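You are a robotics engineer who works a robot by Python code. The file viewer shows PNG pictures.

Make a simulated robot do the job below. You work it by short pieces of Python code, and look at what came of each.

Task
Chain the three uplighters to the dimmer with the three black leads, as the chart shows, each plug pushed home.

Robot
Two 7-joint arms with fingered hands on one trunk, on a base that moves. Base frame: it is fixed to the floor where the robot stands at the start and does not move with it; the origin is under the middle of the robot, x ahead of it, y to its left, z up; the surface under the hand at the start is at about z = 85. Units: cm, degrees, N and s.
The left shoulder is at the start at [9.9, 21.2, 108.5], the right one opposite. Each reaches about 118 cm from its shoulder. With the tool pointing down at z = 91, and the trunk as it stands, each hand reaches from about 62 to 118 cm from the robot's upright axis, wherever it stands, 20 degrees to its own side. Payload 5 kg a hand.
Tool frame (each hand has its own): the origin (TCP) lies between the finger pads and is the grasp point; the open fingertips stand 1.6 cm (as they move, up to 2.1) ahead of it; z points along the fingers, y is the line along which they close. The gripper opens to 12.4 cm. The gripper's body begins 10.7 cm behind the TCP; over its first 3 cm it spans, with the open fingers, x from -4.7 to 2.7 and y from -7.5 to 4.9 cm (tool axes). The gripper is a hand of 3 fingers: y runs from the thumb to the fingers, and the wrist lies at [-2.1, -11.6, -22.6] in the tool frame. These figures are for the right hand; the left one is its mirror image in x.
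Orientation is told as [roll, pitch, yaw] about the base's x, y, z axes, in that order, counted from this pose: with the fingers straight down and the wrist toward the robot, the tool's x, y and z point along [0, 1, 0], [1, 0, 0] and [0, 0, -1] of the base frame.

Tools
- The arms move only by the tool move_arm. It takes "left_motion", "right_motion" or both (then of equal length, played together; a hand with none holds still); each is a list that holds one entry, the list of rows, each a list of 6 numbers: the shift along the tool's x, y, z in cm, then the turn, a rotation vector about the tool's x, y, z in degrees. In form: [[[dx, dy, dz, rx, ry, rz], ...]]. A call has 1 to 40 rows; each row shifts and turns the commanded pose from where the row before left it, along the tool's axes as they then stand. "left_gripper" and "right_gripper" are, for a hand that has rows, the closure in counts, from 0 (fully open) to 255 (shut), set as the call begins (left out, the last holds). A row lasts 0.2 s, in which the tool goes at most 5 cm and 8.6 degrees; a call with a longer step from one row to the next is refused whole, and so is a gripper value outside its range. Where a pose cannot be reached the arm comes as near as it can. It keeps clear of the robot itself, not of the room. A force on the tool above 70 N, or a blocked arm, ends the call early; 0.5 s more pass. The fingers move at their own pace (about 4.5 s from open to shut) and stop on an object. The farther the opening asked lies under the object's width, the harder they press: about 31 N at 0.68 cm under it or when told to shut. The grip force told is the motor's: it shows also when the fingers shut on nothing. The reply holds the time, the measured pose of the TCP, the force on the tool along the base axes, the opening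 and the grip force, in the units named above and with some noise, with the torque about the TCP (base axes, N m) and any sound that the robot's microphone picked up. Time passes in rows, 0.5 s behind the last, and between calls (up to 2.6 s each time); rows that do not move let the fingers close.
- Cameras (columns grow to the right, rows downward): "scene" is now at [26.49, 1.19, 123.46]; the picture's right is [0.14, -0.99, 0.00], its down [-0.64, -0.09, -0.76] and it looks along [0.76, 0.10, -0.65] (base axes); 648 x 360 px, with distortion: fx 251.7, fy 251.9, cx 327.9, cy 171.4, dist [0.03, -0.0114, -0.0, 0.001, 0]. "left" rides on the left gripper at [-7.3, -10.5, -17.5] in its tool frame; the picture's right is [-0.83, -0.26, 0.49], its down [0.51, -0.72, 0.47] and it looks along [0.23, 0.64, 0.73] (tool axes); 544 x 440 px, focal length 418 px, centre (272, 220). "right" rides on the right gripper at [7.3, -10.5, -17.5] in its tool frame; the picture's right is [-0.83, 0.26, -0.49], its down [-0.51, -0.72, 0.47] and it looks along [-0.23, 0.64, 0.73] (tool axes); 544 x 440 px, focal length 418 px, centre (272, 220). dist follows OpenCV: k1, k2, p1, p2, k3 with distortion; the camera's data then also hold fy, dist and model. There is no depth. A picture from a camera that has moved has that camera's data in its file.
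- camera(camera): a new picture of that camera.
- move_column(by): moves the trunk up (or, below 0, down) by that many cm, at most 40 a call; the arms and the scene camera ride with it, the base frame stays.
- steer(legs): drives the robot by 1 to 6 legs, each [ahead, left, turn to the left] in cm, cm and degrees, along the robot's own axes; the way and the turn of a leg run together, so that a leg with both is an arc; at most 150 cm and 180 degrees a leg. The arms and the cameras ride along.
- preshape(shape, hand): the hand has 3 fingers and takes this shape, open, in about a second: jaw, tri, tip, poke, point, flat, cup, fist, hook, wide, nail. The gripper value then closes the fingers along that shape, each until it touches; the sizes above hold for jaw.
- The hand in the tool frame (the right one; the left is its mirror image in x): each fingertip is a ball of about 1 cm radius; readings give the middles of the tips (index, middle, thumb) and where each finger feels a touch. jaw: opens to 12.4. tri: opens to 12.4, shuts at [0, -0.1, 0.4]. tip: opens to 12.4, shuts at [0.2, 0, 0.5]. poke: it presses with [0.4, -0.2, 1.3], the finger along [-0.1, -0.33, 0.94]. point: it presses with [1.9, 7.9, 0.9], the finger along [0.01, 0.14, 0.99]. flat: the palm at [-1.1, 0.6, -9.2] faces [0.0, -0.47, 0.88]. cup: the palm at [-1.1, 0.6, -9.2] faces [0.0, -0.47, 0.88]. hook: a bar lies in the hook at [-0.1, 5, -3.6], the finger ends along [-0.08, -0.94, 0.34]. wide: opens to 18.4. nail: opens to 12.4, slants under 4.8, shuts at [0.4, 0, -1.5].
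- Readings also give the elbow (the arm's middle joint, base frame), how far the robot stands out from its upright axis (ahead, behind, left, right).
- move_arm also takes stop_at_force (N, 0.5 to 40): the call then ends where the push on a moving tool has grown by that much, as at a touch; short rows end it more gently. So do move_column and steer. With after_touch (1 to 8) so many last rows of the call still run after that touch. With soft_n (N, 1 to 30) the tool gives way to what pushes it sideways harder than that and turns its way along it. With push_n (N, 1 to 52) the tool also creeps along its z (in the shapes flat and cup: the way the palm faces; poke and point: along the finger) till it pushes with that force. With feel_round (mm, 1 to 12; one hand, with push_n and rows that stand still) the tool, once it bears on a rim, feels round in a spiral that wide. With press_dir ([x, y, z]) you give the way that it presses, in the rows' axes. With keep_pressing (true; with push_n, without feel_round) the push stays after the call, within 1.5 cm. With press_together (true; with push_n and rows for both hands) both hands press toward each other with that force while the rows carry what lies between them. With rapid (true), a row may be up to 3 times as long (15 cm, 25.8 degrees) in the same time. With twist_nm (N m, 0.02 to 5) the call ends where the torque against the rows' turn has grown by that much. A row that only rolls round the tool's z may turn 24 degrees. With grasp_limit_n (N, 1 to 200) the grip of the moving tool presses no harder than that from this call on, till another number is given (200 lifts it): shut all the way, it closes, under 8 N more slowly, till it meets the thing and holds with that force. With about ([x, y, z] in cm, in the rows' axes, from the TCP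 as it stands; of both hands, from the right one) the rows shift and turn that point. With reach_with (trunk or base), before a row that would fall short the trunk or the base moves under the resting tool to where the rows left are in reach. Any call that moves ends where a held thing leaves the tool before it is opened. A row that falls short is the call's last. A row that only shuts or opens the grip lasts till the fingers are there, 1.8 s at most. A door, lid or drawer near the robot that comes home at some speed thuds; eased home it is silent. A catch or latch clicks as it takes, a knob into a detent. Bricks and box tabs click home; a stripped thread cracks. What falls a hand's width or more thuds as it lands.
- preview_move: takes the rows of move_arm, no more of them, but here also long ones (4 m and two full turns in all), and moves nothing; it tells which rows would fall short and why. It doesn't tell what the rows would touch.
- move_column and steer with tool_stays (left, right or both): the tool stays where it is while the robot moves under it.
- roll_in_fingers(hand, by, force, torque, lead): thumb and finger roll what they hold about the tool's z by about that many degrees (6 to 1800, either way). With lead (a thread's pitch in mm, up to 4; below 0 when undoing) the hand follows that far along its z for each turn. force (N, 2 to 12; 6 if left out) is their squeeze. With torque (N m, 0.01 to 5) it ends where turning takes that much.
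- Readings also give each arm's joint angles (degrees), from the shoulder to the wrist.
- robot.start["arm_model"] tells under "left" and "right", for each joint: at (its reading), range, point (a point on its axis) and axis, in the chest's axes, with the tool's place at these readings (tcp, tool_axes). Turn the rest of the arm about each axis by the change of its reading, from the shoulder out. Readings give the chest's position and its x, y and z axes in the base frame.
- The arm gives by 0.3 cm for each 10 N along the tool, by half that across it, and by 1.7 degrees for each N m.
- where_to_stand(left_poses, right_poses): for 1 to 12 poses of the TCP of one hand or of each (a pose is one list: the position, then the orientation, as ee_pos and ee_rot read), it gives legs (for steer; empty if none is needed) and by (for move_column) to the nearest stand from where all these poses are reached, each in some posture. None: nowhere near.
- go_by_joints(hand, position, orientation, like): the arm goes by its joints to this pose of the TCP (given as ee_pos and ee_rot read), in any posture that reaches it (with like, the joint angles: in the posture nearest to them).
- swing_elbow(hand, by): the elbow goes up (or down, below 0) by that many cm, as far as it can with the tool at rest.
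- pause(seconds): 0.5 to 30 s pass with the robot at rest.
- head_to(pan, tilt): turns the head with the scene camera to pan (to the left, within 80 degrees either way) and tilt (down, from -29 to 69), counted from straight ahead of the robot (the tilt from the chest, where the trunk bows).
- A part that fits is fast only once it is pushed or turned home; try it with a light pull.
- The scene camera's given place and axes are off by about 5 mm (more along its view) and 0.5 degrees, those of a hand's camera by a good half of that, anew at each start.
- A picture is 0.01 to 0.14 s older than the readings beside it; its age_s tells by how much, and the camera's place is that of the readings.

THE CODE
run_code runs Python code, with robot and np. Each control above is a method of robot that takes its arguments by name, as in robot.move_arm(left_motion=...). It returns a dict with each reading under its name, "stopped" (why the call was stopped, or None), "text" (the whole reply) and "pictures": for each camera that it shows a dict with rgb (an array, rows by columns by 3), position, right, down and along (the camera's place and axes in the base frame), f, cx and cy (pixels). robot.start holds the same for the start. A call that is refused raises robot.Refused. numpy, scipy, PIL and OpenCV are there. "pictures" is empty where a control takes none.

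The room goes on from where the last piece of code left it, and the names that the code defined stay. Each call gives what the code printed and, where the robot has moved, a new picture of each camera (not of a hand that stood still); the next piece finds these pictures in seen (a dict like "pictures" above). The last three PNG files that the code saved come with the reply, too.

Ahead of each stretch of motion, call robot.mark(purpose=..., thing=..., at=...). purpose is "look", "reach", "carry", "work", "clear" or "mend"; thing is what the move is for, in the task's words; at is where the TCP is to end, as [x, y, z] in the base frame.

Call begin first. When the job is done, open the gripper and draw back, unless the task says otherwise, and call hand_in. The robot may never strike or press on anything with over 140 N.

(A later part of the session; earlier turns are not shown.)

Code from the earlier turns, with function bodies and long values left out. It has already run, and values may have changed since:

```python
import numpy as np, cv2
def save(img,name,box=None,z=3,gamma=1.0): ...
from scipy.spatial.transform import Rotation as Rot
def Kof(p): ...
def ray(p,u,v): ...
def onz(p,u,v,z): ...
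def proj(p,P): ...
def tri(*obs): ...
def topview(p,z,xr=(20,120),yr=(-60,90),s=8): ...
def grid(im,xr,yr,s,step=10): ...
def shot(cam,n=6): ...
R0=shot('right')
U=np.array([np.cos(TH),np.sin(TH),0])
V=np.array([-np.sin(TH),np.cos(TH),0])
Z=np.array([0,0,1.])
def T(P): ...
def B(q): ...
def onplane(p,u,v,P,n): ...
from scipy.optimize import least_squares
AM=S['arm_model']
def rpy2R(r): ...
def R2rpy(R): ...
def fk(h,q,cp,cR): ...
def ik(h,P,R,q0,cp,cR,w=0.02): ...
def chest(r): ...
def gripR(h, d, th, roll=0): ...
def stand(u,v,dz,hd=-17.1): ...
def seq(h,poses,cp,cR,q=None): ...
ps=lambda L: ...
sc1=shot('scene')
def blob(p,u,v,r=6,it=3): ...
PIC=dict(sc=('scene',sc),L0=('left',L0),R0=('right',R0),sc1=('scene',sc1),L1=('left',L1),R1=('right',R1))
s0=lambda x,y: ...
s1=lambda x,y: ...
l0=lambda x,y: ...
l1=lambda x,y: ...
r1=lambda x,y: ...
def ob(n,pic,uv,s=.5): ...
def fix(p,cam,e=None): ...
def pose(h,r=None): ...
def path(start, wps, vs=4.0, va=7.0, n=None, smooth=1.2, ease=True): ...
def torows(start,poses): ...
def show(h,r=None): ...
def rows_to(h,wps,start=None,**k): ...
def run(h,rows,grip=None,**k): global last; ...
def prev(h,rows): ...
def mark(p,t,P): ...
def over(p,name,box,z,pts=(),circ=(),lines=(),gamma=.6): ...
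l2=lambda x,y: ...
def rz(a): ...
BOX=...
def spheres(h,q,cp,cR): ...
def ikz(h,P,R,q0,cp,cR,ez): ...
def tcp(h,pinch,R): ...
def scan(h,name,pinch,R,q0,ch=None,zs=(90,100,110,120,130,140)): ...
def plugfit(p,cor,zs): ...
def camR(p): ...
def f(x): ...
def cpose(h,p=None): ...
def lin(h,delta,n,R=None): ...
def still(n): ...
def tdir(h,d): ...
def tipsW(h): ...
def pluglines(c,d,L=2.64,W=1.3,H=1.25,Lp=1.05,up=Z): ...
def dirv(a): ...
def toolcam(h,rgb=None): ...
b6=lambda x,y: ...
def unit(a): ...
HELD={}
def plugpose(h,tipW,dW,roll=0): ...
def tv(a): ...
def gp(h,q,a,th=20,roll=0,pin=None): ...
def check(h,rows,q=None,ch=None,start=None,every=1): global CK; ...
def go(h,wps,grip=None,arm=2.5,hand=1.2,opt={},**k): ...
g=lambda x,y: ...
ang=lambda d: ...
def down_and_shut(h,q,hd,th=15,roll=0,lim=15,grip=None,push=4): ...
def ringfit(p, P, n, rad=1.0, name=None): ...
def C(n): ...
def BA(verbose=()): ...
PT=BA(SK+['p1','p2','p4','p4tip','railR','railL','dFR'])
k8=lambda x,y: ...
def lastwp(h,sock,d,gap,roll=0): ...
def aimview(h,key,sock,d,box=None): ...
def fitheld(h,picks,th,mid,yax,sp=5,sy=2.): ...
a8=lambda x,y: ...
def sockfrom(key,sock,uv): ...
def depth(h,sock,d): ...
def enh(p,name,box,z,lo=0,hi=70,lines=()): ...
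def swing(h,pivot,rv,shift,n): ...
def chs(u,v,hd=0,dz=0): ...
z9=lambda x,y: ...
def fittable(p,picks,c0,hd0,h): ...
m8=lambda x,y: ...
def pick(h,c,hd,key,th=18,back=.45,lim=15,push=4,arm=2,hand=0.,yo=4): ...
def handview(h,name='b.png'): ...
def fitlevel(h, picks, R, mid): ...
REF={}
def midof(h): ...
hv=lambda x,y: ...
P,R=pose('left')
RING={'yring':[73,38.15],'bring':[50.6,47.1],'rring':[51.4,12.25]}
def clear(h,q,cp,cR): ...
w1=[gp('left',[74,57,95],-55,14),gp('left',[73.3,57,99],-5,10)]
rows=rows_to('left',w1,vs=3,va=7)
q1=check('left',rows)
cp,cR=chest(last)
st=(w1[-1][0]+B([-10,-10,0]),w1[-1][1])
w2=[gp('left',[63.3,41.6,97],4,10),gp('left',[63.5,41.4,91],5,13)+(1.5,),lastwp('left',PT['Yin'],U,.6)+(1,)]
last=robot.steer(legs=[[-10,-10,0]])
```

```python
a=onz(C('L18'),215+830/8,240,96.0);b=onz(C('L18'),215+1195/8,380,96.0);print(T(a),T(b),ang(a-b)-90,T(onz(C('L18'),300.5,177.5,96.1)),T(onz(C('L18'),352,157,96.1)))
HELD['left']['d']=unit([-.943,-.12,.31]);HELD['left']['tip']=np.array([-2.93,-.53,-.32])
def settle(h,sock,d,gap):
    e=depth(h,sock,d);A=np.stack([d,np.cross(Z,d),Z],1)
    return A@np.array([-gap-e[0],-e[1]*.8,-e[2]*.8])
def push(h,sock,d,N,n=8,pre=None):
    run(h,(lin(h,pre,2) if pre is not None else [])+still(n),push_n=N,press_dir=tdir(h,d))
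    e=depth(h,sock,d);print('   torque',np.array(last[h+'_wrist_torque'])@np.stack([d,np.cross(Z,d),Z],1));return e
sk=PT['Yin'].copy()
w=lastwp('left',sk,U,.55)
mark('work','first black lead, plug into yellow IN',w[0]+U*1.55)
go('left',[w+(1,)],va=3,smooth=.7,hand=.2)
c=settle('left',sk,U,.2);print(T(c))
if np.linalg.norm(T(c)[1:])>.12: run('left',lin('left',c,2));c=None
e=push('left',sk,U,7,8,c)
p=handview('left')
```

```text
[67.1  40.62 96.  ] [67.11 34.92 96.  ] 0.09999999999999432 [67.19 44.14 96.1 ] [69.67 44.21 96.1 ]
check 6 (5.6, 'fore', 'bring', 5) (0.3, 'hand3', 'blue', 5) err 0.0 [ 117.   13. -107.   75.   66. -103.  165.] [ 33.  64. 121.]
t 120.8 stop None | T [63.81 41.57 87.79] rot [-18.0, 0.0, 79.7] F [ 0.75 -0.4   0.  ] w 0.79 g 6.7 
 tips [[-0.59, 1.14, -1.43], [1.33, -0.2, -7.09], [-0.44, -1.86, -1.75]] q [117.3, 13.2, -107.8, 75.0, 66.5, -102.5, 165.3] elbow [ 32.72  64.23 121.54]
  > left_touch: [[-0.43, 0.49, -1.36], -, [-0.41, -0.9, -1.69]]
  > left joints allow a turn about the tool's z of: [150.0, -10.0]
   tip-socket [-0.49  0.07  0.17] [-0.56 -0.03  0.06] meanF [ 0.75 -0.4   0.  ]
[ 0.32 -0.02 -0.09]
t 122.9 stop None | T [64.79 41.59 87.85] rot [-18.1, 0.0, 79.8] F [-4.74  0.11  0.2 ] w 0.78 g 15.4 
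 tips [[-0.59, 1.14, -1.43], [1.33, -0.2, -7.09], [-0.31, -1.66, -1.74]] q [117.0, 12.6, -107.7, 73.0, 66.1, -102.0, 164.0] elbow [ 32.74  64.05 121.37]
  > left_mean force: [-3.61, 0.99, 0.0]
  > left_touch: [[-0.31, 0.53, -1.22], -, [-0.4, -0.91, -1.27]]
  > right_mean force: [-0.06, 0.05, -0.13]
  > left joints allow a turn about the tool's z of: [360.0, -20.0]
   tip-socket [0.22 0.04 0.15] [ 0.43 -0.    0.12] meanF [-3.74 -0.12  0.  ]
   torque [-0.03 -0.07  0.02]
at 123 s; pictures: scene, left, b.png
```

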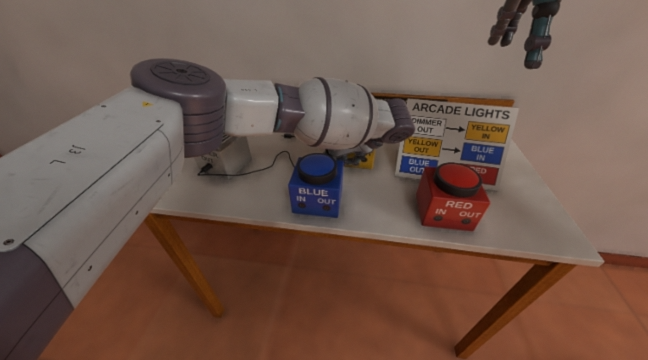

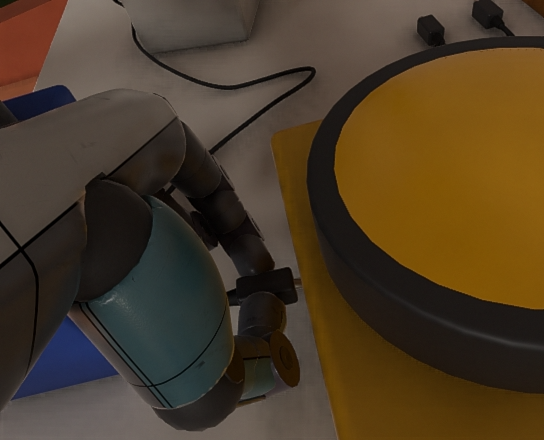

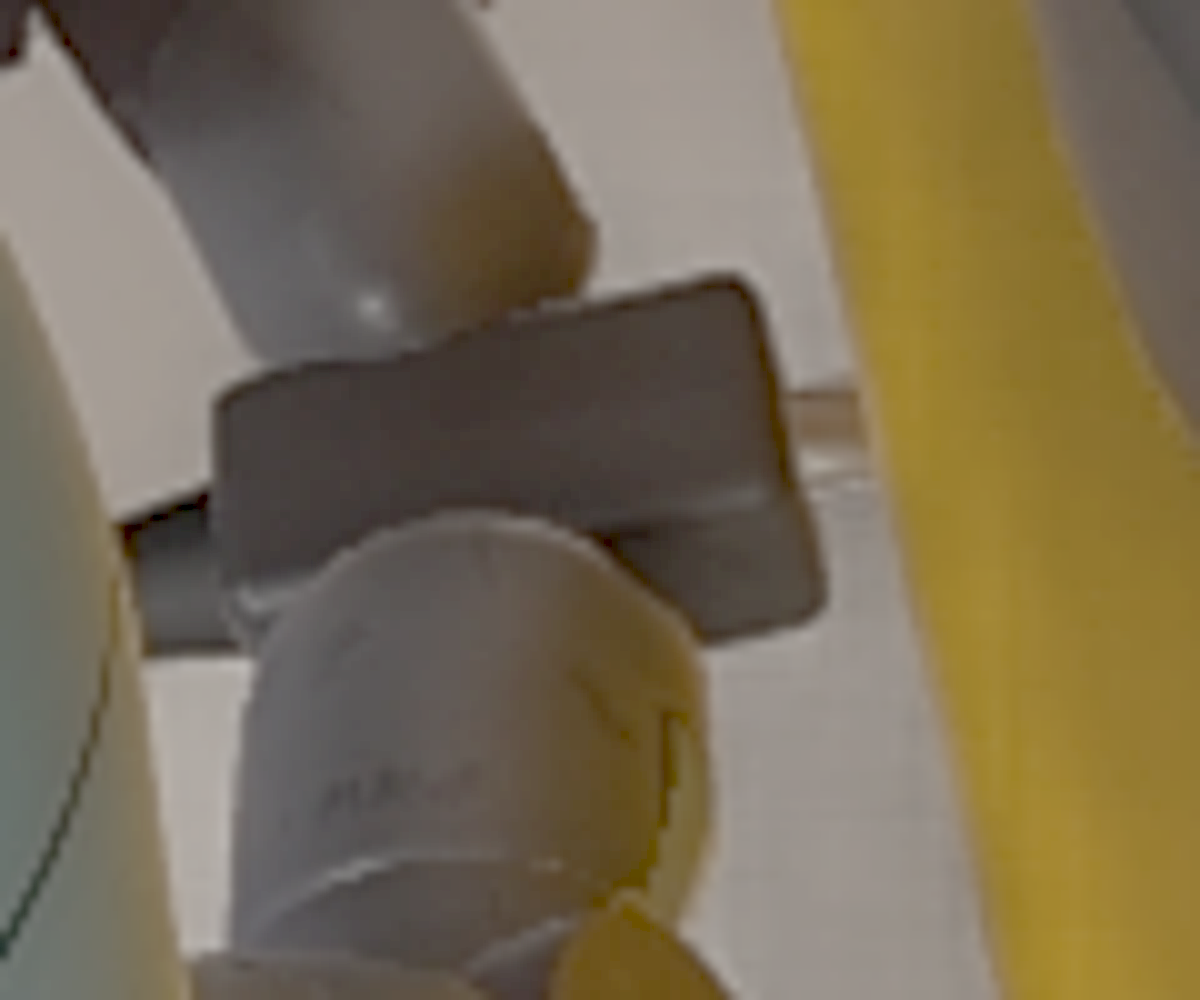

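```python
e=push('left',sk,U,12,10)
p=handview('left')
```

```text
t 125.3 stop None | T [65.06 41.61 87.82] rot [-18.1, 0.0, 79.7] F [-10.32  -0.14   1.2 ] w 0.78 g 14.9 
 tips [[-0.59, 1.14, -1.43], [1.33, -0.2, -7.09], [-0.26, -1.61, -1.68]] q [116.9, 12.2, -107.6, 72.0, 65.9, -101.8, 163.4] elbow [ 32.73  63.62 121.45]
  > left_mean force: [-7.79, 3.06, 0.38]
  > left_touch: [[-0.23, 0.53, -1.12], -, [-0.12, -0.8, -1.33]]
  > right_mean force: [-0.02, 0.0, -0.3]
  > left joints allow a turn about the tool's z of: [360.0, -20.0]
   tip-socket [0.78 0.14 0.05] [0.7  0.01 0.09] meanF [-8.35  0.63  0.38]
   torque [ 0.02 -0.15 -0.01]
at 125 s; pictures: scene, left, b.png
```

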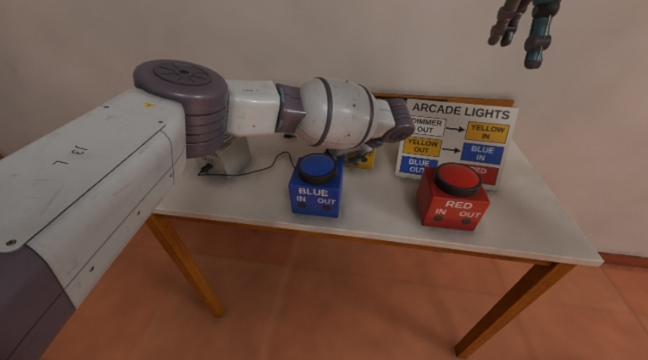

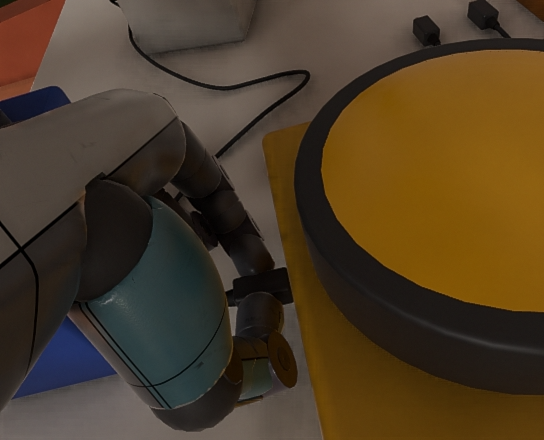

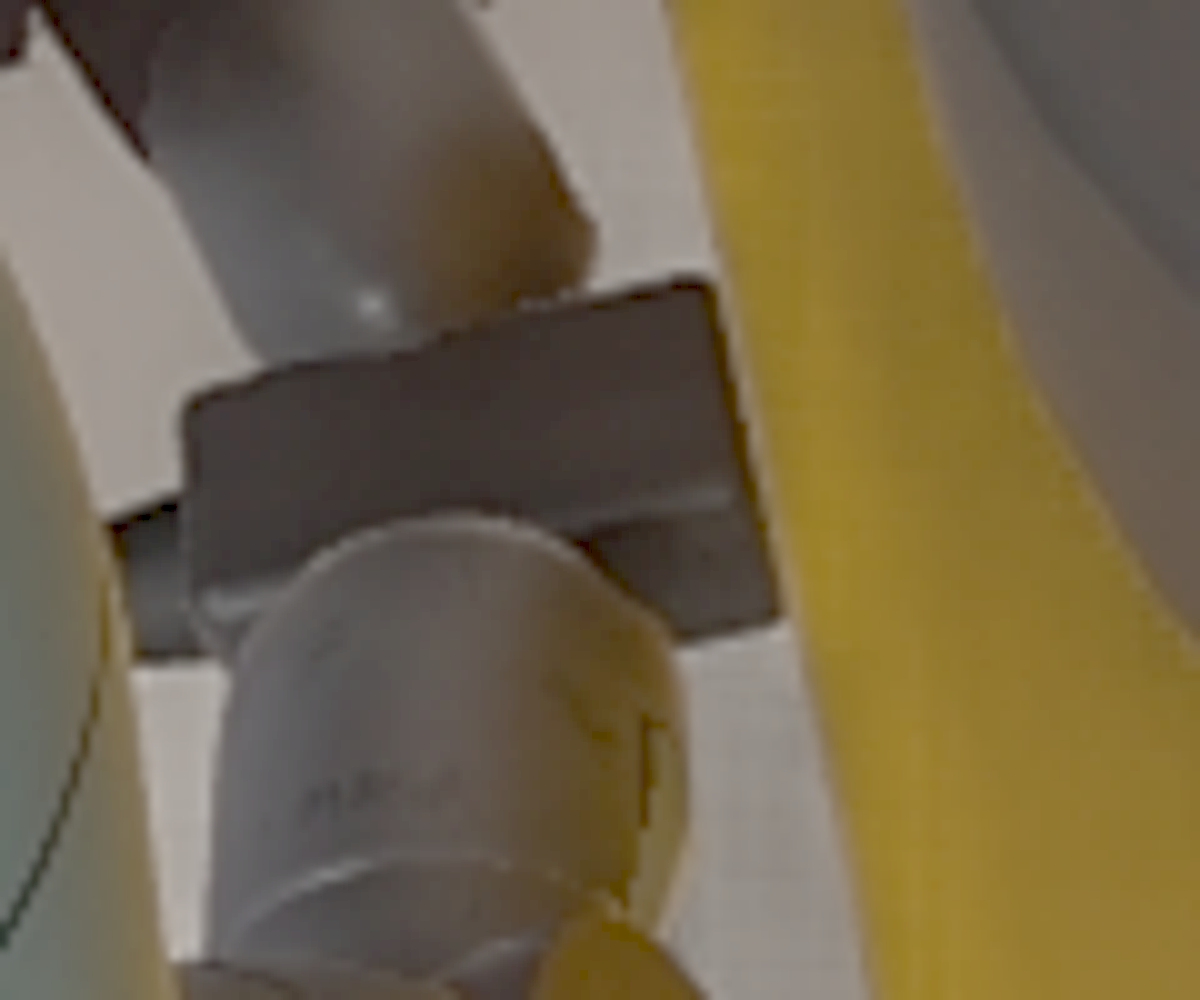

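```python
e=push('left',sk,U,15,10)
p=handview('left')
```

```text
t 127.5 stop None | T [65.7  41.61 87.72] rot [-18.1, 0.0, 79.7] F [-10.01   0.58  -0.7 ] w 0.79 g 14.9 
 tips [[-0.59, 1.14, -1.43], [1.33, -0.2, -7.09], [-0.19, -1.67, -1.79]] q [116.7, 11.8, -107.5, 70.6, 65.7, -101.5, 162.5] elbow [ 32.95  63.23 121.3 ]
  > left_mean force: [-9.29, 3.25, 0.47]
  > left_touch: [[-0.34, 0.47, -1.01], -, [-0.14, -0.93, -1.31]]
  > right_mean force: [0.02, -0.08, 0.0]
  > left joints allow a turn about the tool's z of: [360.0, -20.0]
  > heard: snap
   tip-socket [1.31 0.04 0.11] [ 1.33  0.01 -0.01] meanF [-9.83  0.37  0.47]
   torque [-0.06 -0.11 -0.02]
at 128 s; pictures: scene, left, b.png
```

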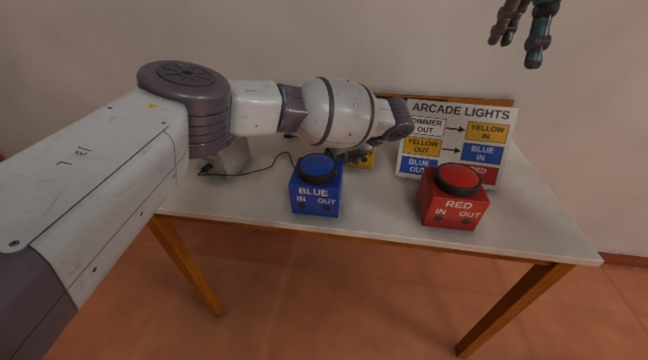

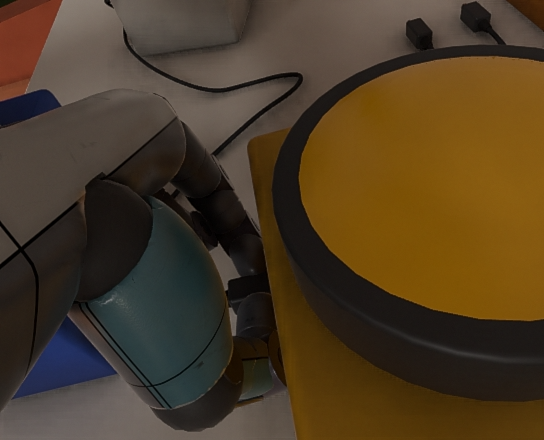

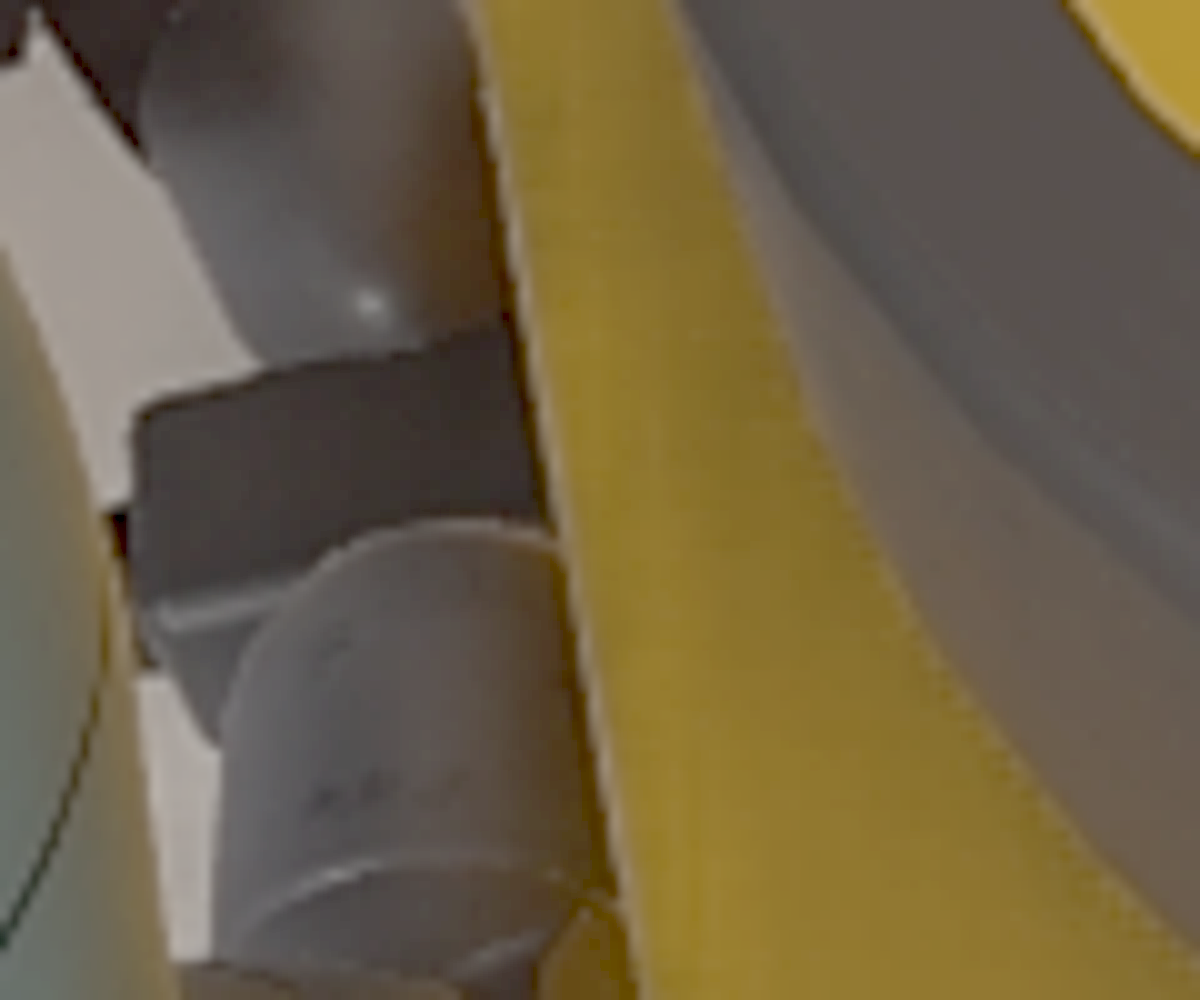

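```python
def tug(h,sock,d):
    F=-np.array(last[h+'_ft_force'])@d
    run(h,lin(h,-d*(F+3.5)/20,5)+still(3));e=depth(h,sock,d);return e,np.array(last[h+'_mean force'])@d
e,F=tug('left',sk,U)
if F>1.2 and e[0]>.9:
    P,R=pose('left');w=[(P-U*.6+Z*2.5,R,1),gp('left',[63.6,41.5,97],5,15)+(2.5,),gp('left',[62,42,104],-5,20)+(3,)]
    mark('clear','first black lead, plug in yellow IN',w[-1][0])
    rows=still(3)+rows_to('left',w,smooth=.6);check('left',rows)
    run('left',rows,grip=208)
    L19=shot('left',4);sc19=shot('scene');PIC['L19']=('left',L19);PIC['sc19']=('scene',sc19)
    over(C('L19'),'b.png',(280,300,480,440),6,pts=[sk])
    over(C('sc19'),'a.png',(260,100,420,200),8)
```

```text
t 129.2 stop None | T [65.49 41.51 87.7 ] rot [-18.1, -0.1, 79.6] F [ 1.46 -2.37  0.7 ] w 0.8 g 14.8 
 tips [[-0.59, 1.14, -1.43], [1.33, -0.2, -7.09], [-0.43, -1.66, -1.71]] q [116.7, 12.1, -107.3, 71.5, 65.5, -101.7, 163.0] elbow [ 32.81  63.5  121.18]
  > left_mean force: [1.69, -2.46, 0.58]
  > left_touch: [[-0.39, 0.52, -1.2], -, [-0.44, -0.84, -1.31]]
  > right_mean force: [-0.06, 0.38, -0.02]
  > left joints allow a turn about the tool's z of: [360.0, -20.0]
   tip-socket [ 1.22 -0.   -0.04] [ 1.12 -0.09 -0.03] meanF [ 2.34 -1.85  0.58]
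check 12 (5.5, 'fore', 'bring', 0) (0.6, 'hand5', 'yellow', 0) err 0.01 [ 128.   20. -104.   89.   67. -105.  157.] [ 31.  70. 130.]
t 132.9 stop None | T [ 61.94  42.22 102.56] rot [-19.9, 0.0, 68.1] F [-0.82  0.27 -0.3 ] w 2.44 g 0.0 
 tips [[-0.56, 2.19, -1.39], [1.24, -0.4, -5.66], [-0.29, -2.22, -1.62]] q [127.8, 20.5, -104.0, 89.2, 66.7, -105.2, 157.0] elbow [ 30.93  70.47 130.28]
  > left joints allow a turn about the tool's z of: [140.0, -20.0]
at 133 s; pictures: scene, left, b.png, a.png
```

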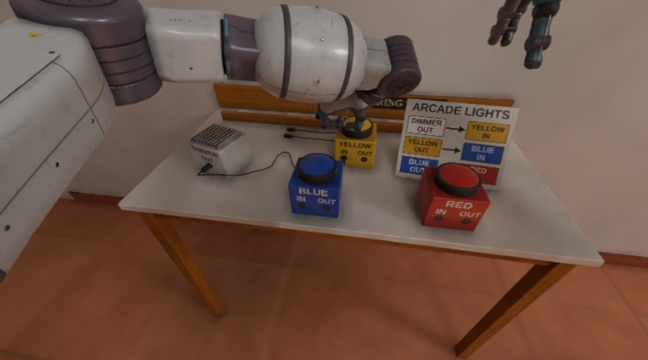

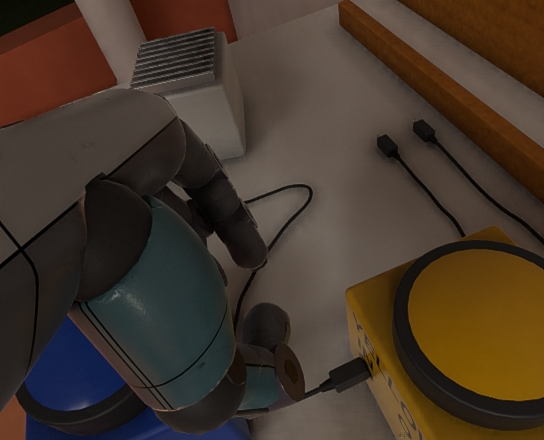

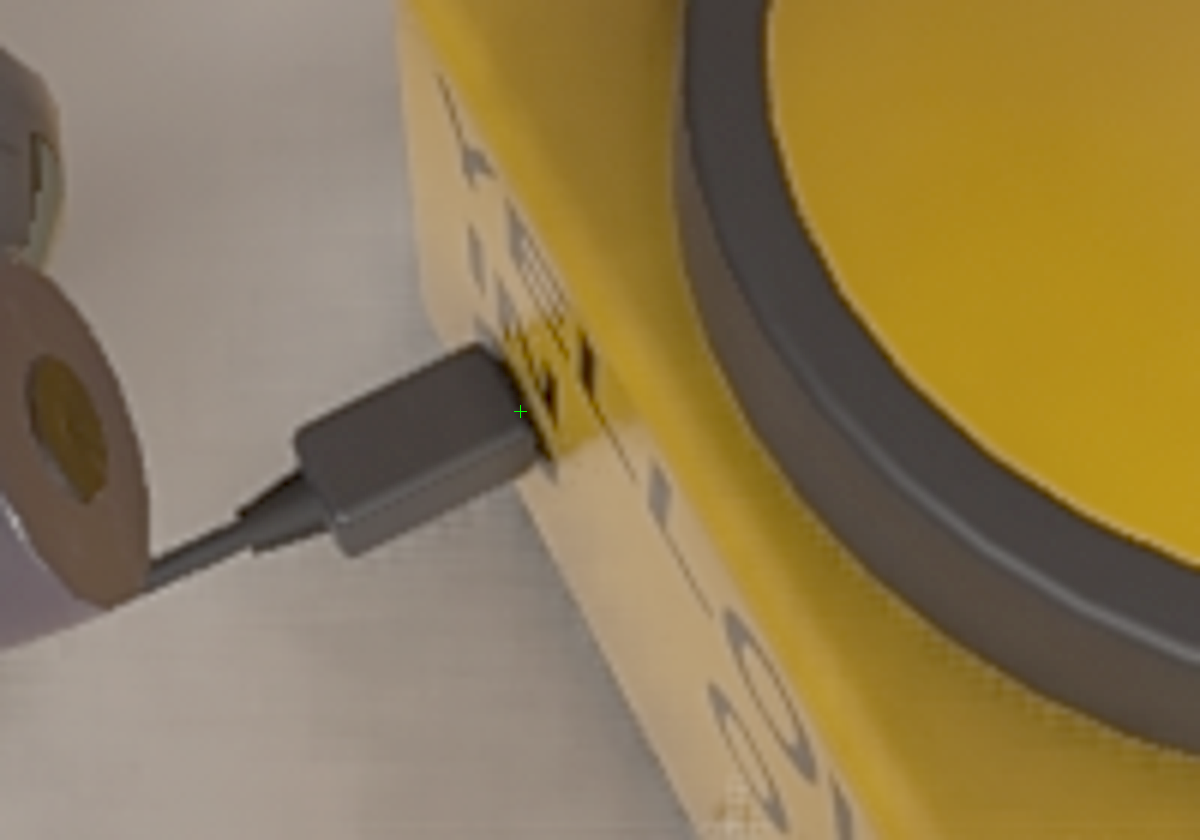

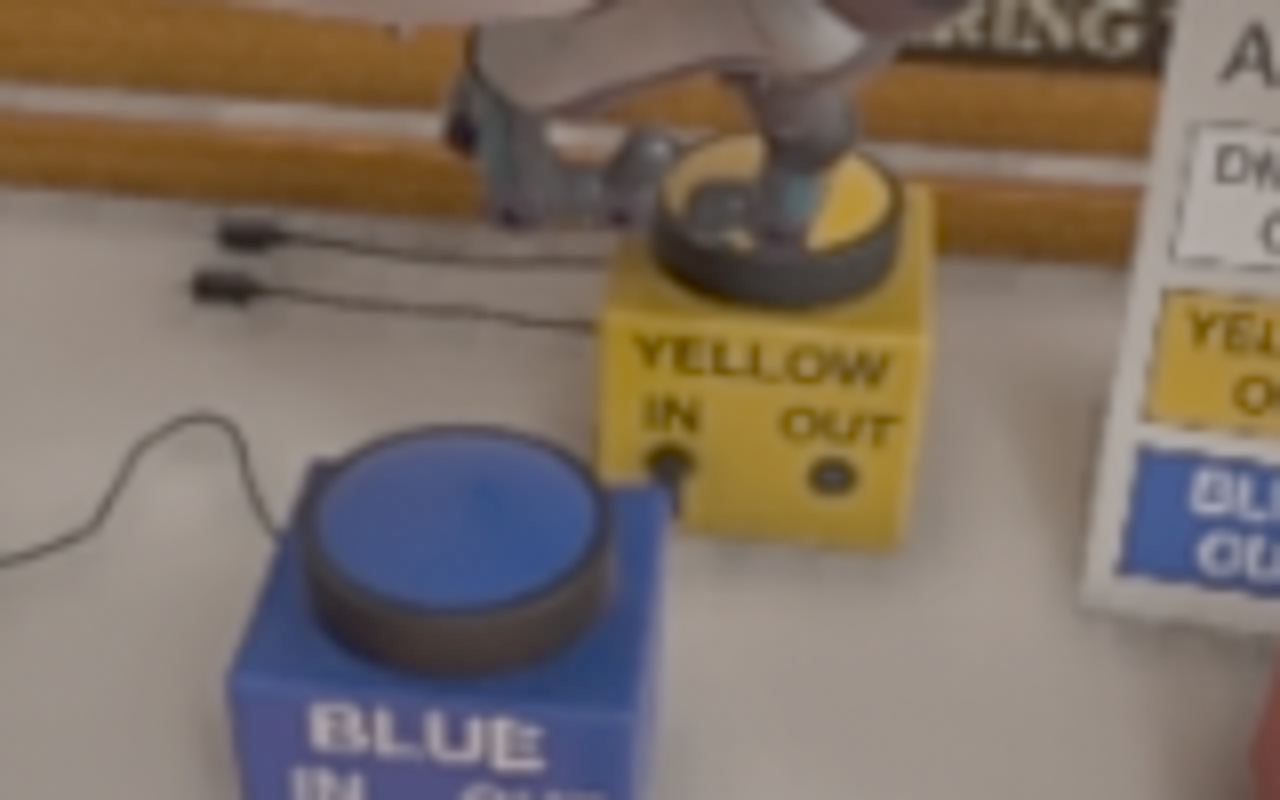

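```python
f0=lambda x,y:(40+x/10,180+y/10)
c1,h1=fittable(C('R0'),{(1,1,1):f0(415,270),(-1,1,1):f0(645,392),(1,-1,-1):f0(338,405),(-1,-1,-1):f0(570,527),'tip':f0(280,288)},np.array([88.9,-10.5]),107,'right')
c2,h2=fittable(C('R0'),{(1,1,1):f0(142,624),(-1,1,1):f0(398,752),(-1,-1,1):f0(330,868)},np.array([84,-10.5]),107,'right')
print('chart back foot',T(onz(C('sc1'),*s1(1115,358),85)),'front foot',T(onz(C('sc1'),*s1(1137,500),85)),T(onz(C('R1'),*r1(360,1015),85)),'top',T(PT['cTL']),'loop',T(onz(C('sc'),*s0(1641,462),85.2)))
save(R0['rgb'],'a.png',box=(0,150,300,440),z=4,gamma=.5)
save(sc1['rgb'],'b.png',box=(405,100,485,215),z=10,gamma=.8)
def sols(h,P,R,ch,n=14,seed=0):
    rng=np.random.default_rng(seed);lo,hi=np.array(AM[h]['range']).T;out=[]
    for i in range(n):
        q0=np.r_[115,20,-100,60,rng.uniform(-160,160),rng.choice([-90,90]),rng.uniform(-160,160)]
        q,e=ik(h,P,R,q0,*ch,w=.003)
        if e<3:
            q,e=ikz(h,P,R,q,*ch,rng.uniform(115,140))
            if e<.2: out.append((q.round().tolist(),T(fk(h,q,*ch)[2][3]).round().tolist(),clear(h,q,*ch)))
    for o in sorted(out): print('  ',o)
P,R=gp('left',T(c2-tv(h2)*.45)+[0,0,.4],h2+4,18)
for st in[(5,15),(12,20)]:
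    print(st);sols('left',P,R,chs(*st))
```

```text
plug [88.38 16.05 85.64] 108.4 [-0.2 -0.2  0.1 -0.1 -0.4  0.  -0.2 -0.1  0.8  0.5]
plug [83.49 14.43 85.64] 107.4 [ 0.2  0.6 -0.1  0.8 -0.1 -1.3]
chart back foot [79.73 23.5  85.  ] front foot [65.2  24.32 85.  ] [64.73 24.49 85.  ] top [ 76.87  23.52 106.17] loop [ 95.36 -18.08  85.2 ]
(5, 15)
   ([115.0, -6.0, -128.0, 29.0, -38.0, 106.0, 57.0], [60.0, 28.0, 118.0], ((-0.6, 'fore', 'chartb'), (1.2, 'hand6', 'rail')))
   ([117.0, -7.0, -137.0, 29.0, -29.0, 105.0, 55.0], [59.0, 28.0, 119.0], ((0.0, 'fore', 'chartb'), (1.2, 'hand6', 'rail')))
   ([118.0, -9.0, -147.0, 29.0, -20.0, 103.0, 52.0], [59.0, 26.0, 120.0], ((0.6, 'fore', 'chart'), (1.3, 'hand6', 'rail')))
   ([118.0, -9.0, -147.0, 29.0, -20.0, 103.0, 52.0], [59.0, 27.0, 120.0], ((0.6, 'fore', 'chartb'), (1.3, 'hand6', 'rail')))
   ([118.0, -9.0, -147.0, 29.0, 160.0, -103.0, -128.0], [59.0, 26.0, 120.0], ((0.6, 'fore', 'chart'), (1.3, 'hand6', 'rail')))
   ([118.0, -9.0, -147.0, 29.0, 160.0, -103.0, -128.0], [59.0, 26.0, 120.0], ((0.6, 'fore', 'chart'), (1.3, 'hand6', 'rail')))
   ([118.0, -9.0, -147.0, 29.0, 160.0, -103.0, -128.0], [59.0, 26.0, 120.0], ((0.6, 'fore', 'chart'), (1.3, 'hand6', 'rail')))
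   ([118.0, -9.0, -147.0, 30.0, 160.0, -103.0, -128.0], [59.0, 27.0, 121.0], ((0.7, 'fore', 'chart'), (1.3, 'hand6', 'rail')))
   ([119.0, -9.0, -147.0, 30.0, -20.0, 103.0, 52.0], [59.0, 27.0, 121.0], ((0.8, 'fore', 'chart'), (1.3, 'hand1', 'chartb')))
   ([119.0, -9.0, -147.0, 30.0, -20.0, 103.0, 52.0], [59.0, 27.0, 121.0], ((0.8, 'fore', 'chart'), (1.3, 'hand1', 'chartb')))
(12, 20)
   ([115.0, 1.0, -113.0, 51.0, -48.0, 99.0, 73.0], [67.0, 39.0, 119.0], ((0.9, 'wrist', 'wall'), (1.2, 'hand6', 'rail')))
   ([120.0, -1.0, -125.0, 51.0, -37.0, 95.0, 69.0], [67.0, 37.0, 123.0], ((1.0, 'wrist', 'wall'), (1.2, 'hand6', 'rail')))
   ([120.0, -1.0, -124.0, 51.0, 142.0, -95.0, -111.0], [67.0, 37.0, 122.0], ((1.0, 'wrist', 'wall'), (1.2, 'hand6', 'rail')))
   ([123.0, -4.0, -133.0, 51.0, -29.0, 93.0, 65.0], [67.0, 35.0, 125.0], ((1.1, 'wrist', 'wall'), (1.2, 'hand6', 'rail')))
   ([123.0, -3.0, -133.0, 51.0, 151.0, -93.0, -114.0], [67.0, 36.0, 125.0], ((1.1, 'wrist', 'wall'), (1.2, 'hand6', 'rail')))
   ([127.0, -9.0, -147.0, 51.0, -15.0, 90.0, 59.0], [66.0, 32.0, 128.0], ((1.4, 'wrist', 'wall'), (1.2, 'hand6', 'rail')))
   ([127.0, -9.0, -147.0, 51.0, -15.0, 90.0, 59.0], [66.0, 32.0, 128.0], ((1.4, 'wrist', 'wall'), (1.3, 'hand6', 'rail')))
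   ([127.0, -9.0, -147.0, 51.0, -15.0, 90.0, 59.0], [66.0, 32.0, 128.0], ((1.4, 'wrist', 'wall'), (1.3, 'hand6', 'rail')))
   ([127.0, -9.0, -147.0, 51.0, -15.0, 90.0, 59.0], [66.0, 32.0, 128.0], ((1.4, 'wrist', 'wall'), (1.3, 'hand6', 'rail')))
   ([127.0, -9.0, -147.0, 51.0, -15.0, 90.0, 59.0], [66.0, 32.0, 128.0], ((1.4, 'wrist', 'wall'), (1.3, 'hand6', 'rail')))
   ([127.0, -8.0, -146.0, 51.0, 164.0, -90.0, -121.0], [66.0, 32.0, 127.0], ((1.4, 'wrist', 'wall'), (1.3, 'hand6', 'rail')))
at 133 s; pictures: a.png, b.png
```

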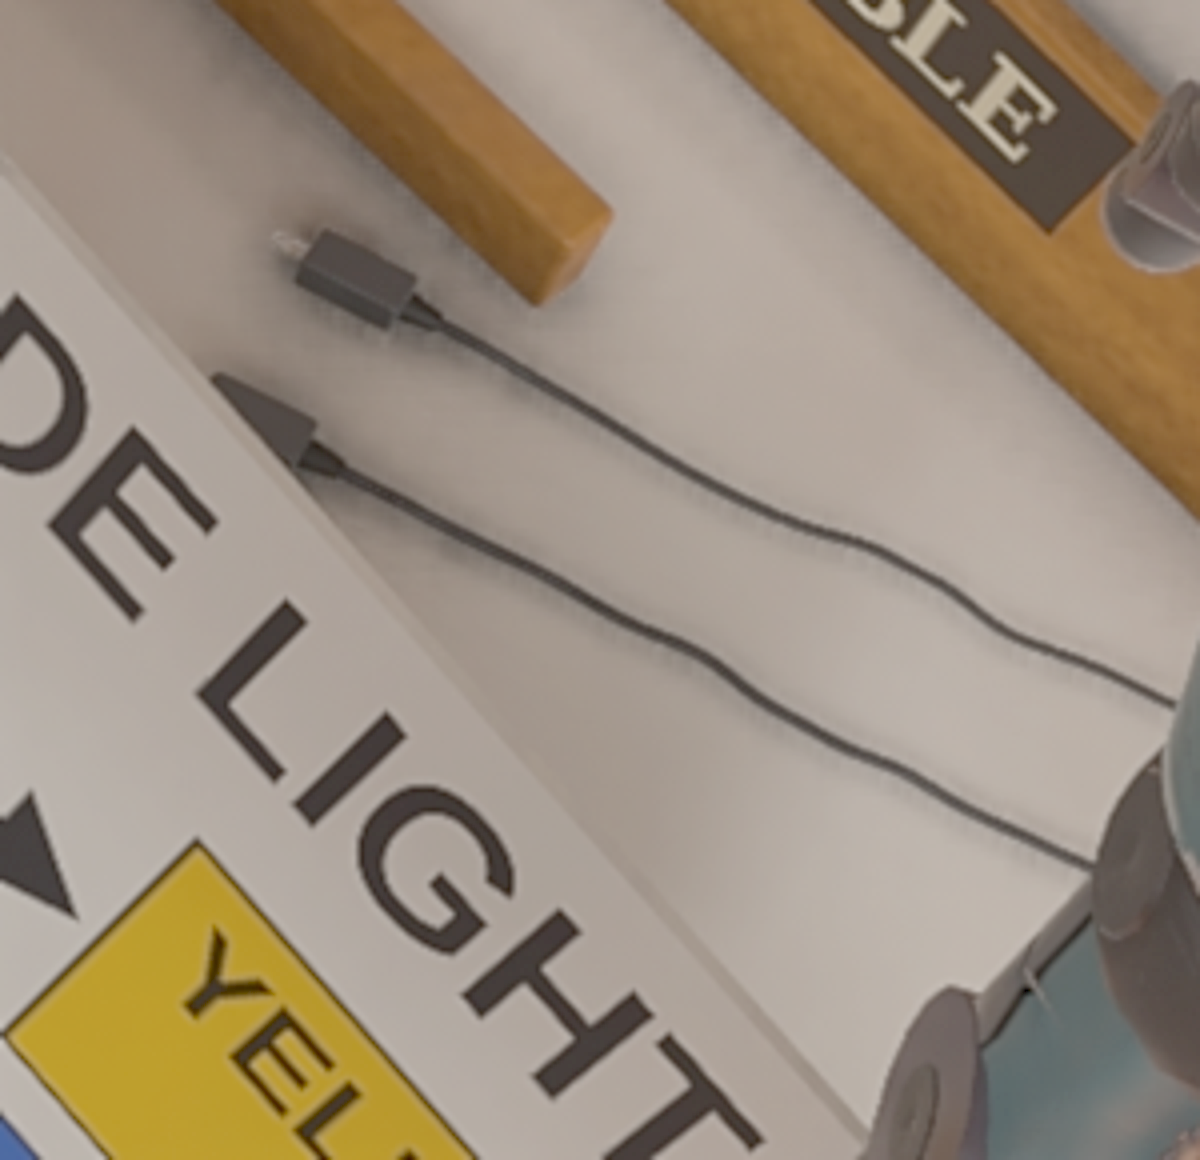

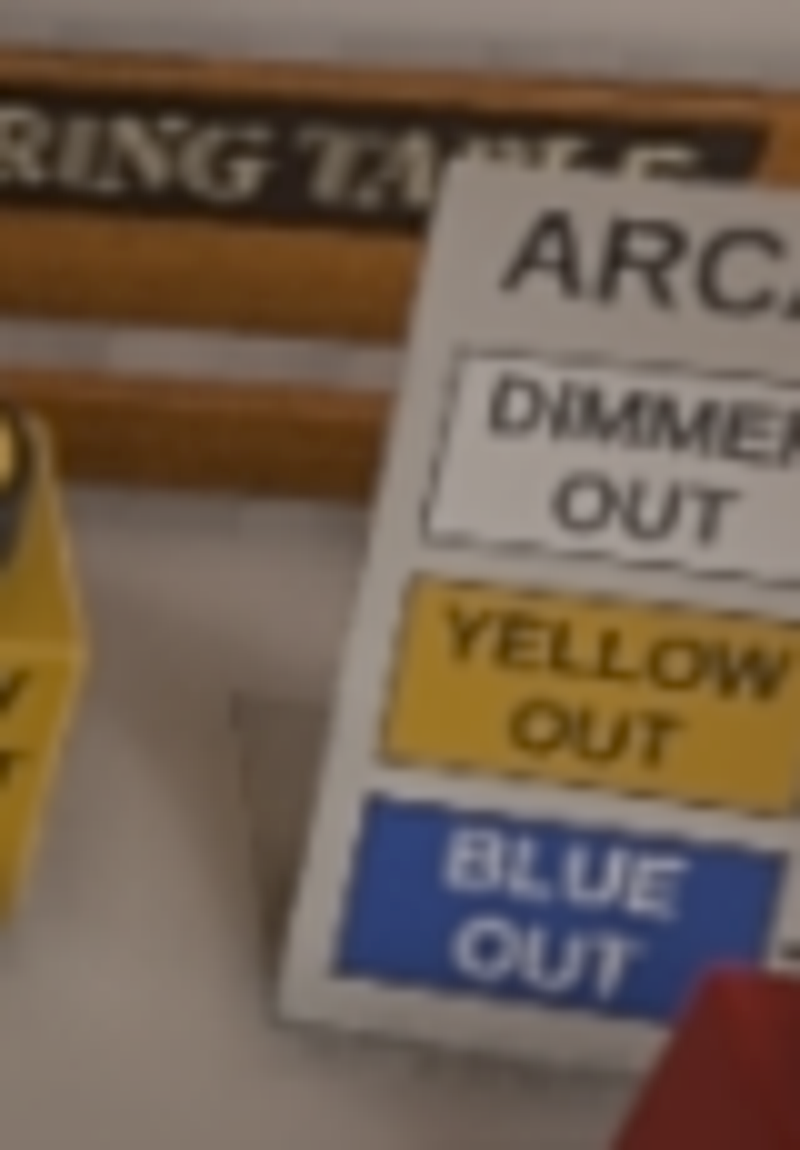

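```python
BOX.pop('chartb');BOX['wall']=([115.2,40,120],[10,200,120],np.eye(3));BOX['board']=([104.4,40,91],[.9,62.5,6],np.eye(3))
BOX['chart']=([69.6,9,95.7],[.35,15.1,12.3],rz(-5.3)@Rot.from_euler('y',30,degrees=True).as_matrix());BOX['rail']=([92.3,54.2,87.1],[.95,42,2.1],np.eye(3))
pc2=B(T(c2-tv(h2)*.5)+[0,0,.4])
for st in[(8,25),(8,35),(12,30),(12,35),(15,35)]:
    scan('left',str(st),pc2,gripR('left',tv(h2+4),17),[120,-1,-125,51,-37,95,69],ch=chs(*st),zs=(115,121,127))
```

```text
(8, 25)
   [ 61.  33. 115.] [ 109.  -11. -104.   25.  -58.  109.   65.] 0.0 ((-1.8, 'fore', 'chart'), (0.9, 'hand6', 'rail'))
   [ 61.  30. 119.] [ 117.  -17. -147.   25.  -16.  103.   57.] 0.02 ((0.6, 'fore', 'chart'), (0.9, 'hand6', 'rail'))
   [ 61.  31. 119.] [ 117.  -17. -147.   26.  -16.  102.   57.] 0.07 ((0.7, 'fore', 'chart'), (1.0, 'hand6', 'rail'))
(8, 35)
   [ 57.  34. 114.] [106. -23. -90.  11. -73. 110.  64.] 2.72 ((-3.6, 'fore', 'chart'), (3.0, 'hand6', 'rail'))
   [ 57.  34. 114.] [106. -23. -92.  11. -71. 109.  64.] 2.72 ((-3.5, 'fore', 'chart'), (3.0, 'hand6', 'rail'))
   [ 57.  34. 114.] [107. -23. -94.  11. -69. 109.  64.] 2.72 ((-3.4, 'fore', 'chart'), (3.0, 'hand6', 'rail'))
(12, 30)
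   [ 65.  39. 115.] [ 109.  -11. -101.   35.  -58.  105.   74.] 0.0 ((-0.2, 'fore', 'chart'), (0.9, 'hand6', 'rail'))
   [ 65.  36. 121.] [ 119.  -16. -136.   35.  -23.   98.   65.] 0.0 ((2.1, 'wrist', 'wall'), (0.9, 'hand6', 'rail'))
   [ 64.  34. 122.] [ 121.  -19. -147.   35.  -12.   96.   61.] 0.03 ((2.2, 'wrist', 'wall'), (0.9, 'hand6', 'rail'))
(12, 35)
   [ 61.  34. 114.] [106. -23. -96.  14. -67. 111.  67.] 0.15 ((-2.4, 'fore', 'chart'), (1.0, 'hand6', 'rail'))
   [ 61.  34. 115.] [ 109.  -23. -116.   16.  -45.  108.   66.] 0.2 ((-1.5, 'fore', 'chart'), (1.1, 'hand6', 'rail'))
   [ 62.  35. 116.] [ 111.  -23. -126.   17.  -35.  106.   66.] 0.28 ((-0.9, 'fore', 'chart'), (1.1, 'hand6', 'rail'))
(15, 35)
   [ 67.  41. 115.] [ 109.  -14. -102.   35.  -57.  103.   78.] 0.0 ((1.0, 'fore', 'chart'), (0.9, 'hand6', 'rail'))
   [ 67.  38. 121.] [ 118.  -19. -135.   35.  -22.   96.   69.] 0.0 ((1.9, 'wrist', 'wall'), (0.9, 'hand6', 'rail'))
   [ 66.  36. 123.] [ 121.  -22. -147.   35.  -10.   95.   64.] 0.03 ((2.1, 'wrist', 'wall'), (0.9, 'hand6', 'rail'))
at 133 s; pictures: none, as the robot has not moved
```

```python
ST=(14,20);chC=chs(*ST);here=T(np.r_[last['robot x, y, heading'][:2],0]);sh=B([ST[0],ST[1],0])-B(here);print(here,T(sh),last['robot x, y, heading'])
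Rc=gripR('left',tv(h2+4),17)
qg,e=ikz('left',tcp('left',pc2,Rc),Rc,np.array([120,-1,-125,51,-37,95,69.]),*chC,125);print(qg.round(),e,clear('left',qg,*chC))
q=qg
for dz in(5,10,16,22,28):
    q,e=ik('left',tcp('left',pc2+Z*dz+U*min(dz,6)*.0,Rc),Rc,q,*chC);print(dz,q.round(),round(e,2),T(fk('left',q,*chC)[2][3]).round(),clear('left',q,*chC))
for hv_ in([80,31,113],[78,32,113]):
    Ph,Rh=gp('left',hv_,h2+4,17);qh,e=ikz('left',Ph,Rh,qg,*chC,145);print(qh.round(),e,clear('left',qh,*chC))
q0=np.array(last['left_joint angles'])
for s in np.linspace(0,1,9):
    q=q0+(qh-q0)*s;P,R,pts=fk('left',q,*chest(last));print(T(P).round(),R2rpy(R).round(),clear('left',q,*chest(last)))
wr=[gp('right',[here[0]+66,here[1]-30,120],0,18)]
qr=check('right',rows_to('right',wr))
def gap2(ql,qr,ch):
    a=spheres('left',ql,*ch);b=spheres('right',qr,*ch)
    return min((round(float(np.linalg.norm(x[1]-y[1])-x[2]-y[2]),1),x[0],y[0]) for x in a for y in b)
print(gap2(qh,qr,chC),gap2(qg,qr,chC),clear('right',qr,*chC),[gap2(q0+(qh-q0)*s,qr,chC) for s in(0,.3,.6)])
```

```text
[-21.87  34.97   0.  ] [ 35.87 -14.97   0.  ] [-10.62, 39.85, -16.5]
[ 123.   -0. -128.   58.  -33.   90.   69.] 1.0262257535085994e-12 ((1.9, 'wrist', 'wall'), (0.9, 'hand6', 'rail'))
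5 [ 127.    1. -127.   60.  -32.   92.   71.] 0.01 [ 69.  39. 128.] ((1.9, 'wrist', 'wall'), (3.3, 'hand5', 'rail'))
10 [ 130.    2. -126.   62.  -30.   94.   72.] 0.0 [ 69.  40. 131.] ((1.8, 'wrist', 'wall'), (3.7, 'hand2', 'chart'))
16 [ 134.    3. -124.   63.  -28.   97.   74.] 0.0 [ 68.  40. 135.] ((1.8, 'wrist', 'wall'), (1.8, 'hand1', 'chart'))
22 [ 138.    3. -123.   63.  -26.  101.   75.] 0.0 [ 67.  41. 138.] ((1.7, 'wrist', 'wall'), (3.7, 'hand0', 'chart'))
28 [ 141.    3. -121.   61.  -24.  105.   76.] 0.01 [ 66.  41. 141.] ((1.7, 'wrist', 'wall'), (8.8, 'hand0', 'chart'))
[ 149.   20. -130.   82.  -27.  100.   70.] 3.376785214584222e-14 ((5.5, 'wrist', 'wall'), (8.9, 'hand4', 'chart'))
[ 150.   23. -128.   86.  -28.   99.   72.] 5.011220910266905e-12 ((7.5, 'wrist', 'wall'), (9.3, 'hand4', 'chart'))
[ 62.  42. 102.] [-20.  -0.  68.] ((16.9, 'w7', 'bring'), (6.8, 'hand4', 'bring'))
[ 70.  35. 106.] [-34.   2.  43.] ((18.5, 'w7', 'bring'), (7.9, 'hand0', 'yring'))
[ 73.  27. 111.] [-43.  -8.  15.] ((19.4, 'wrist', 'bring'), (9.1, 'hand0', 'chart'))
[ 71.  20. 116.] [-40. -23. -15.] ((19.6, 'wrist', 'bring'), (12.5, 'hand0', 'chart'))
[ 64.  16. 117.] [-25. -33. -51.] ((20.3, 'wrist', 'bring'), (17.0, 'hand5', 'rring'))
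[ 56.  17. 115.] [ -6. -31. -91.] ((21.4, 'wrist', 'bring'), (15.1, 'hand5', 'rring'))
[ 49.  23. 111.] [   3.  -18. -124.] ((23.0, 'wrist', 'bring'), (15.1, 'hand0', 'rring'))
[ 44.  34. 109.] [  -2.   -5. -151.] ((23.6, 'w7', 'bring'), (11.9, 'hand5', 'bring'))
[ 42.  48. 111.] [ -17.    0. -175.] ((24.9, 'w7', 'bring'), (13.5, 'hand5', 'bring'))
check 16 (33.1, 'w7', 'rring', 15) (20.7, 'hand5', 'rring', 15) err 0.04 [ 149.   53. -106.  120. -102.  115.  -27.] [ 13. -22. 139.]
(21.3, 'wrist', 'hand10') (20.4, 'fore', 'hand5') ((25.0, 'w7', 'chart'), (14.3, 'hand5', 'chart')) [(15.6, 'wrist', 'hand6'), (13.0, 'hand10', 'hand10'), (12.8, 'hand1', 'hand5')]
at 133 s; pictures: none, as the robot has not moved
```

```python
wr=[gp('right',[here[0]+70,here[1]-31,120],12,18)]
mark('reach','second black lead, far plug',wr[0][0])
last=robot.preshape(shape='nail',hand='right')
go('right',wr,grip=208)
mark('reach','second black lead, near plug behind the chart',tcp('left',pc2,Rc))
Ph,Rh=gp('left',[81,22,114],h2+4,17);qh,e=ikz('left',Ph,Rh,qg,*chC,145);print(qh.round(),e,clear('left',qh,*chC),gap2(qh,last['right_joint angles'],chC))
Pn,Rn,_=fk('left',qh,*chest(last))
last=robot.go_by_joints(hand='left',position=[float(x) for x in Pn],orientation=[float(x) for x in R2rpy(Rn)],like=[float(x) for x in qh]);show('left')
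cp,cR=chest(last)
cl=[(clear('left',last['left_joint angles'],cp+sh*s,cR),clear('right',last['right_joint angles'],cp+sh*s,cR)) for s in np.linspace(0,1,5)];print(cl)
if min(x[0] for a in cl for b in a for x in b)>3:
    last=robot.steer(legs=[[35,-15,0]],);show('left');print(T(np.r_[last['robot x, y, heading'][:2],0]),T(last['chest position']))
```

```text
check 14 (32.5, 'w7', 'rring', 13) (20.5, 'hand5', 'rring', 13) err 0.04 [ 134.   56.  -88.  117. -114.  115.  -46.] [ 14. -24. 131.]
t 137.3 stop None | T [ 48.1    3.8  118.32] rot [17.9, 0.0, -95.1] F [ 0.13  0.25 -0.2 ] w 2.22 g 0.2 
 tips [[0.49, 2.11, -1.48], [-1.25, -0.35, -5.63], [0.38, -2.14, -1.75]] q [139.6, 56.5, -95.3, 117.6, -111.8, 112.0, -44.1] elbow [ 12.85 -23.61 134.06]
  > right joints allow a turn about the tool's z of: [230.0, -110.0]
[ 148.   11. -128.   75.  -22.  100.   72.] 1.4782326774654183e-13 ((4.5, 'wrist', 'wall'), (7.9, 'hand0', 'chart')) (13.6, 'wrist', 'hand10')
t 143.4 stop None | T [ 44.96  37.59 112.45] rot [-16.9, -0.1, -174.9] F [-0.43  0.39 -0.1 ] w 2.44 g 0.1 
 tips [[-0.56, 2.19, -1.39], [1.24, -0.4, -5.66], [-0.29, -2.22, -1.62]] q [146.5, 12.0, -125.9, 74.5, -23.9, 100.7, 73.8] elbow [ 28.07  63.76 144.22]
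[(((27.0, 'w7', 'bring'), (14.6, 'hand5', 'bring')), ((32.5, 'w7', 'rring'), (20.4, 'hand5', 'rring'))), (((22.9, 'w7', 'chart'), (16.8, 'hand5', 'bring')), ((31.7, 'w7', 'rring'), (20.6, 'hand5', 'rring'))), (((19.3, 'w7', 'chart'), (13.5, 'hand5', 'chart')), ((30.0, 'w7', 'chart'), (15.4, 'hand0', 'chart'))), (((13.4, 'wrist', 'wall'), (8.2, 'hand5', 'chart')), ((26.1, 'w7', 'chart'), (13.5, 'hand5', 'chart'))), (((4.4, 'wrist', 'wall'), (7.7, 'hand0', 'chart')), ((24.8, 'w7', 'chart'), (15.5, 'hand5', 'chart')))]
t 146.4 stop None | T [ 79.63  22.85 112.23] rot [-16.9, -0.2, -174.7] F [-0.17  0.89 -0.1 ] w 2.44 g 0.2 
 tips [[-0.56, 2.19, -1.39], [1.24, -0.4, -5.66], [-0.29, -2.22, -1.62]] q [146.5, 12.0, -125.9, 74.5, -23.9, 100.8, 73.8] elbow [ 62.63  48.71 144.09]
[13.01 20.66  0.  ] [ 18.32  20.39 124.11]
at 146 s; pictures: scene, right, left
```

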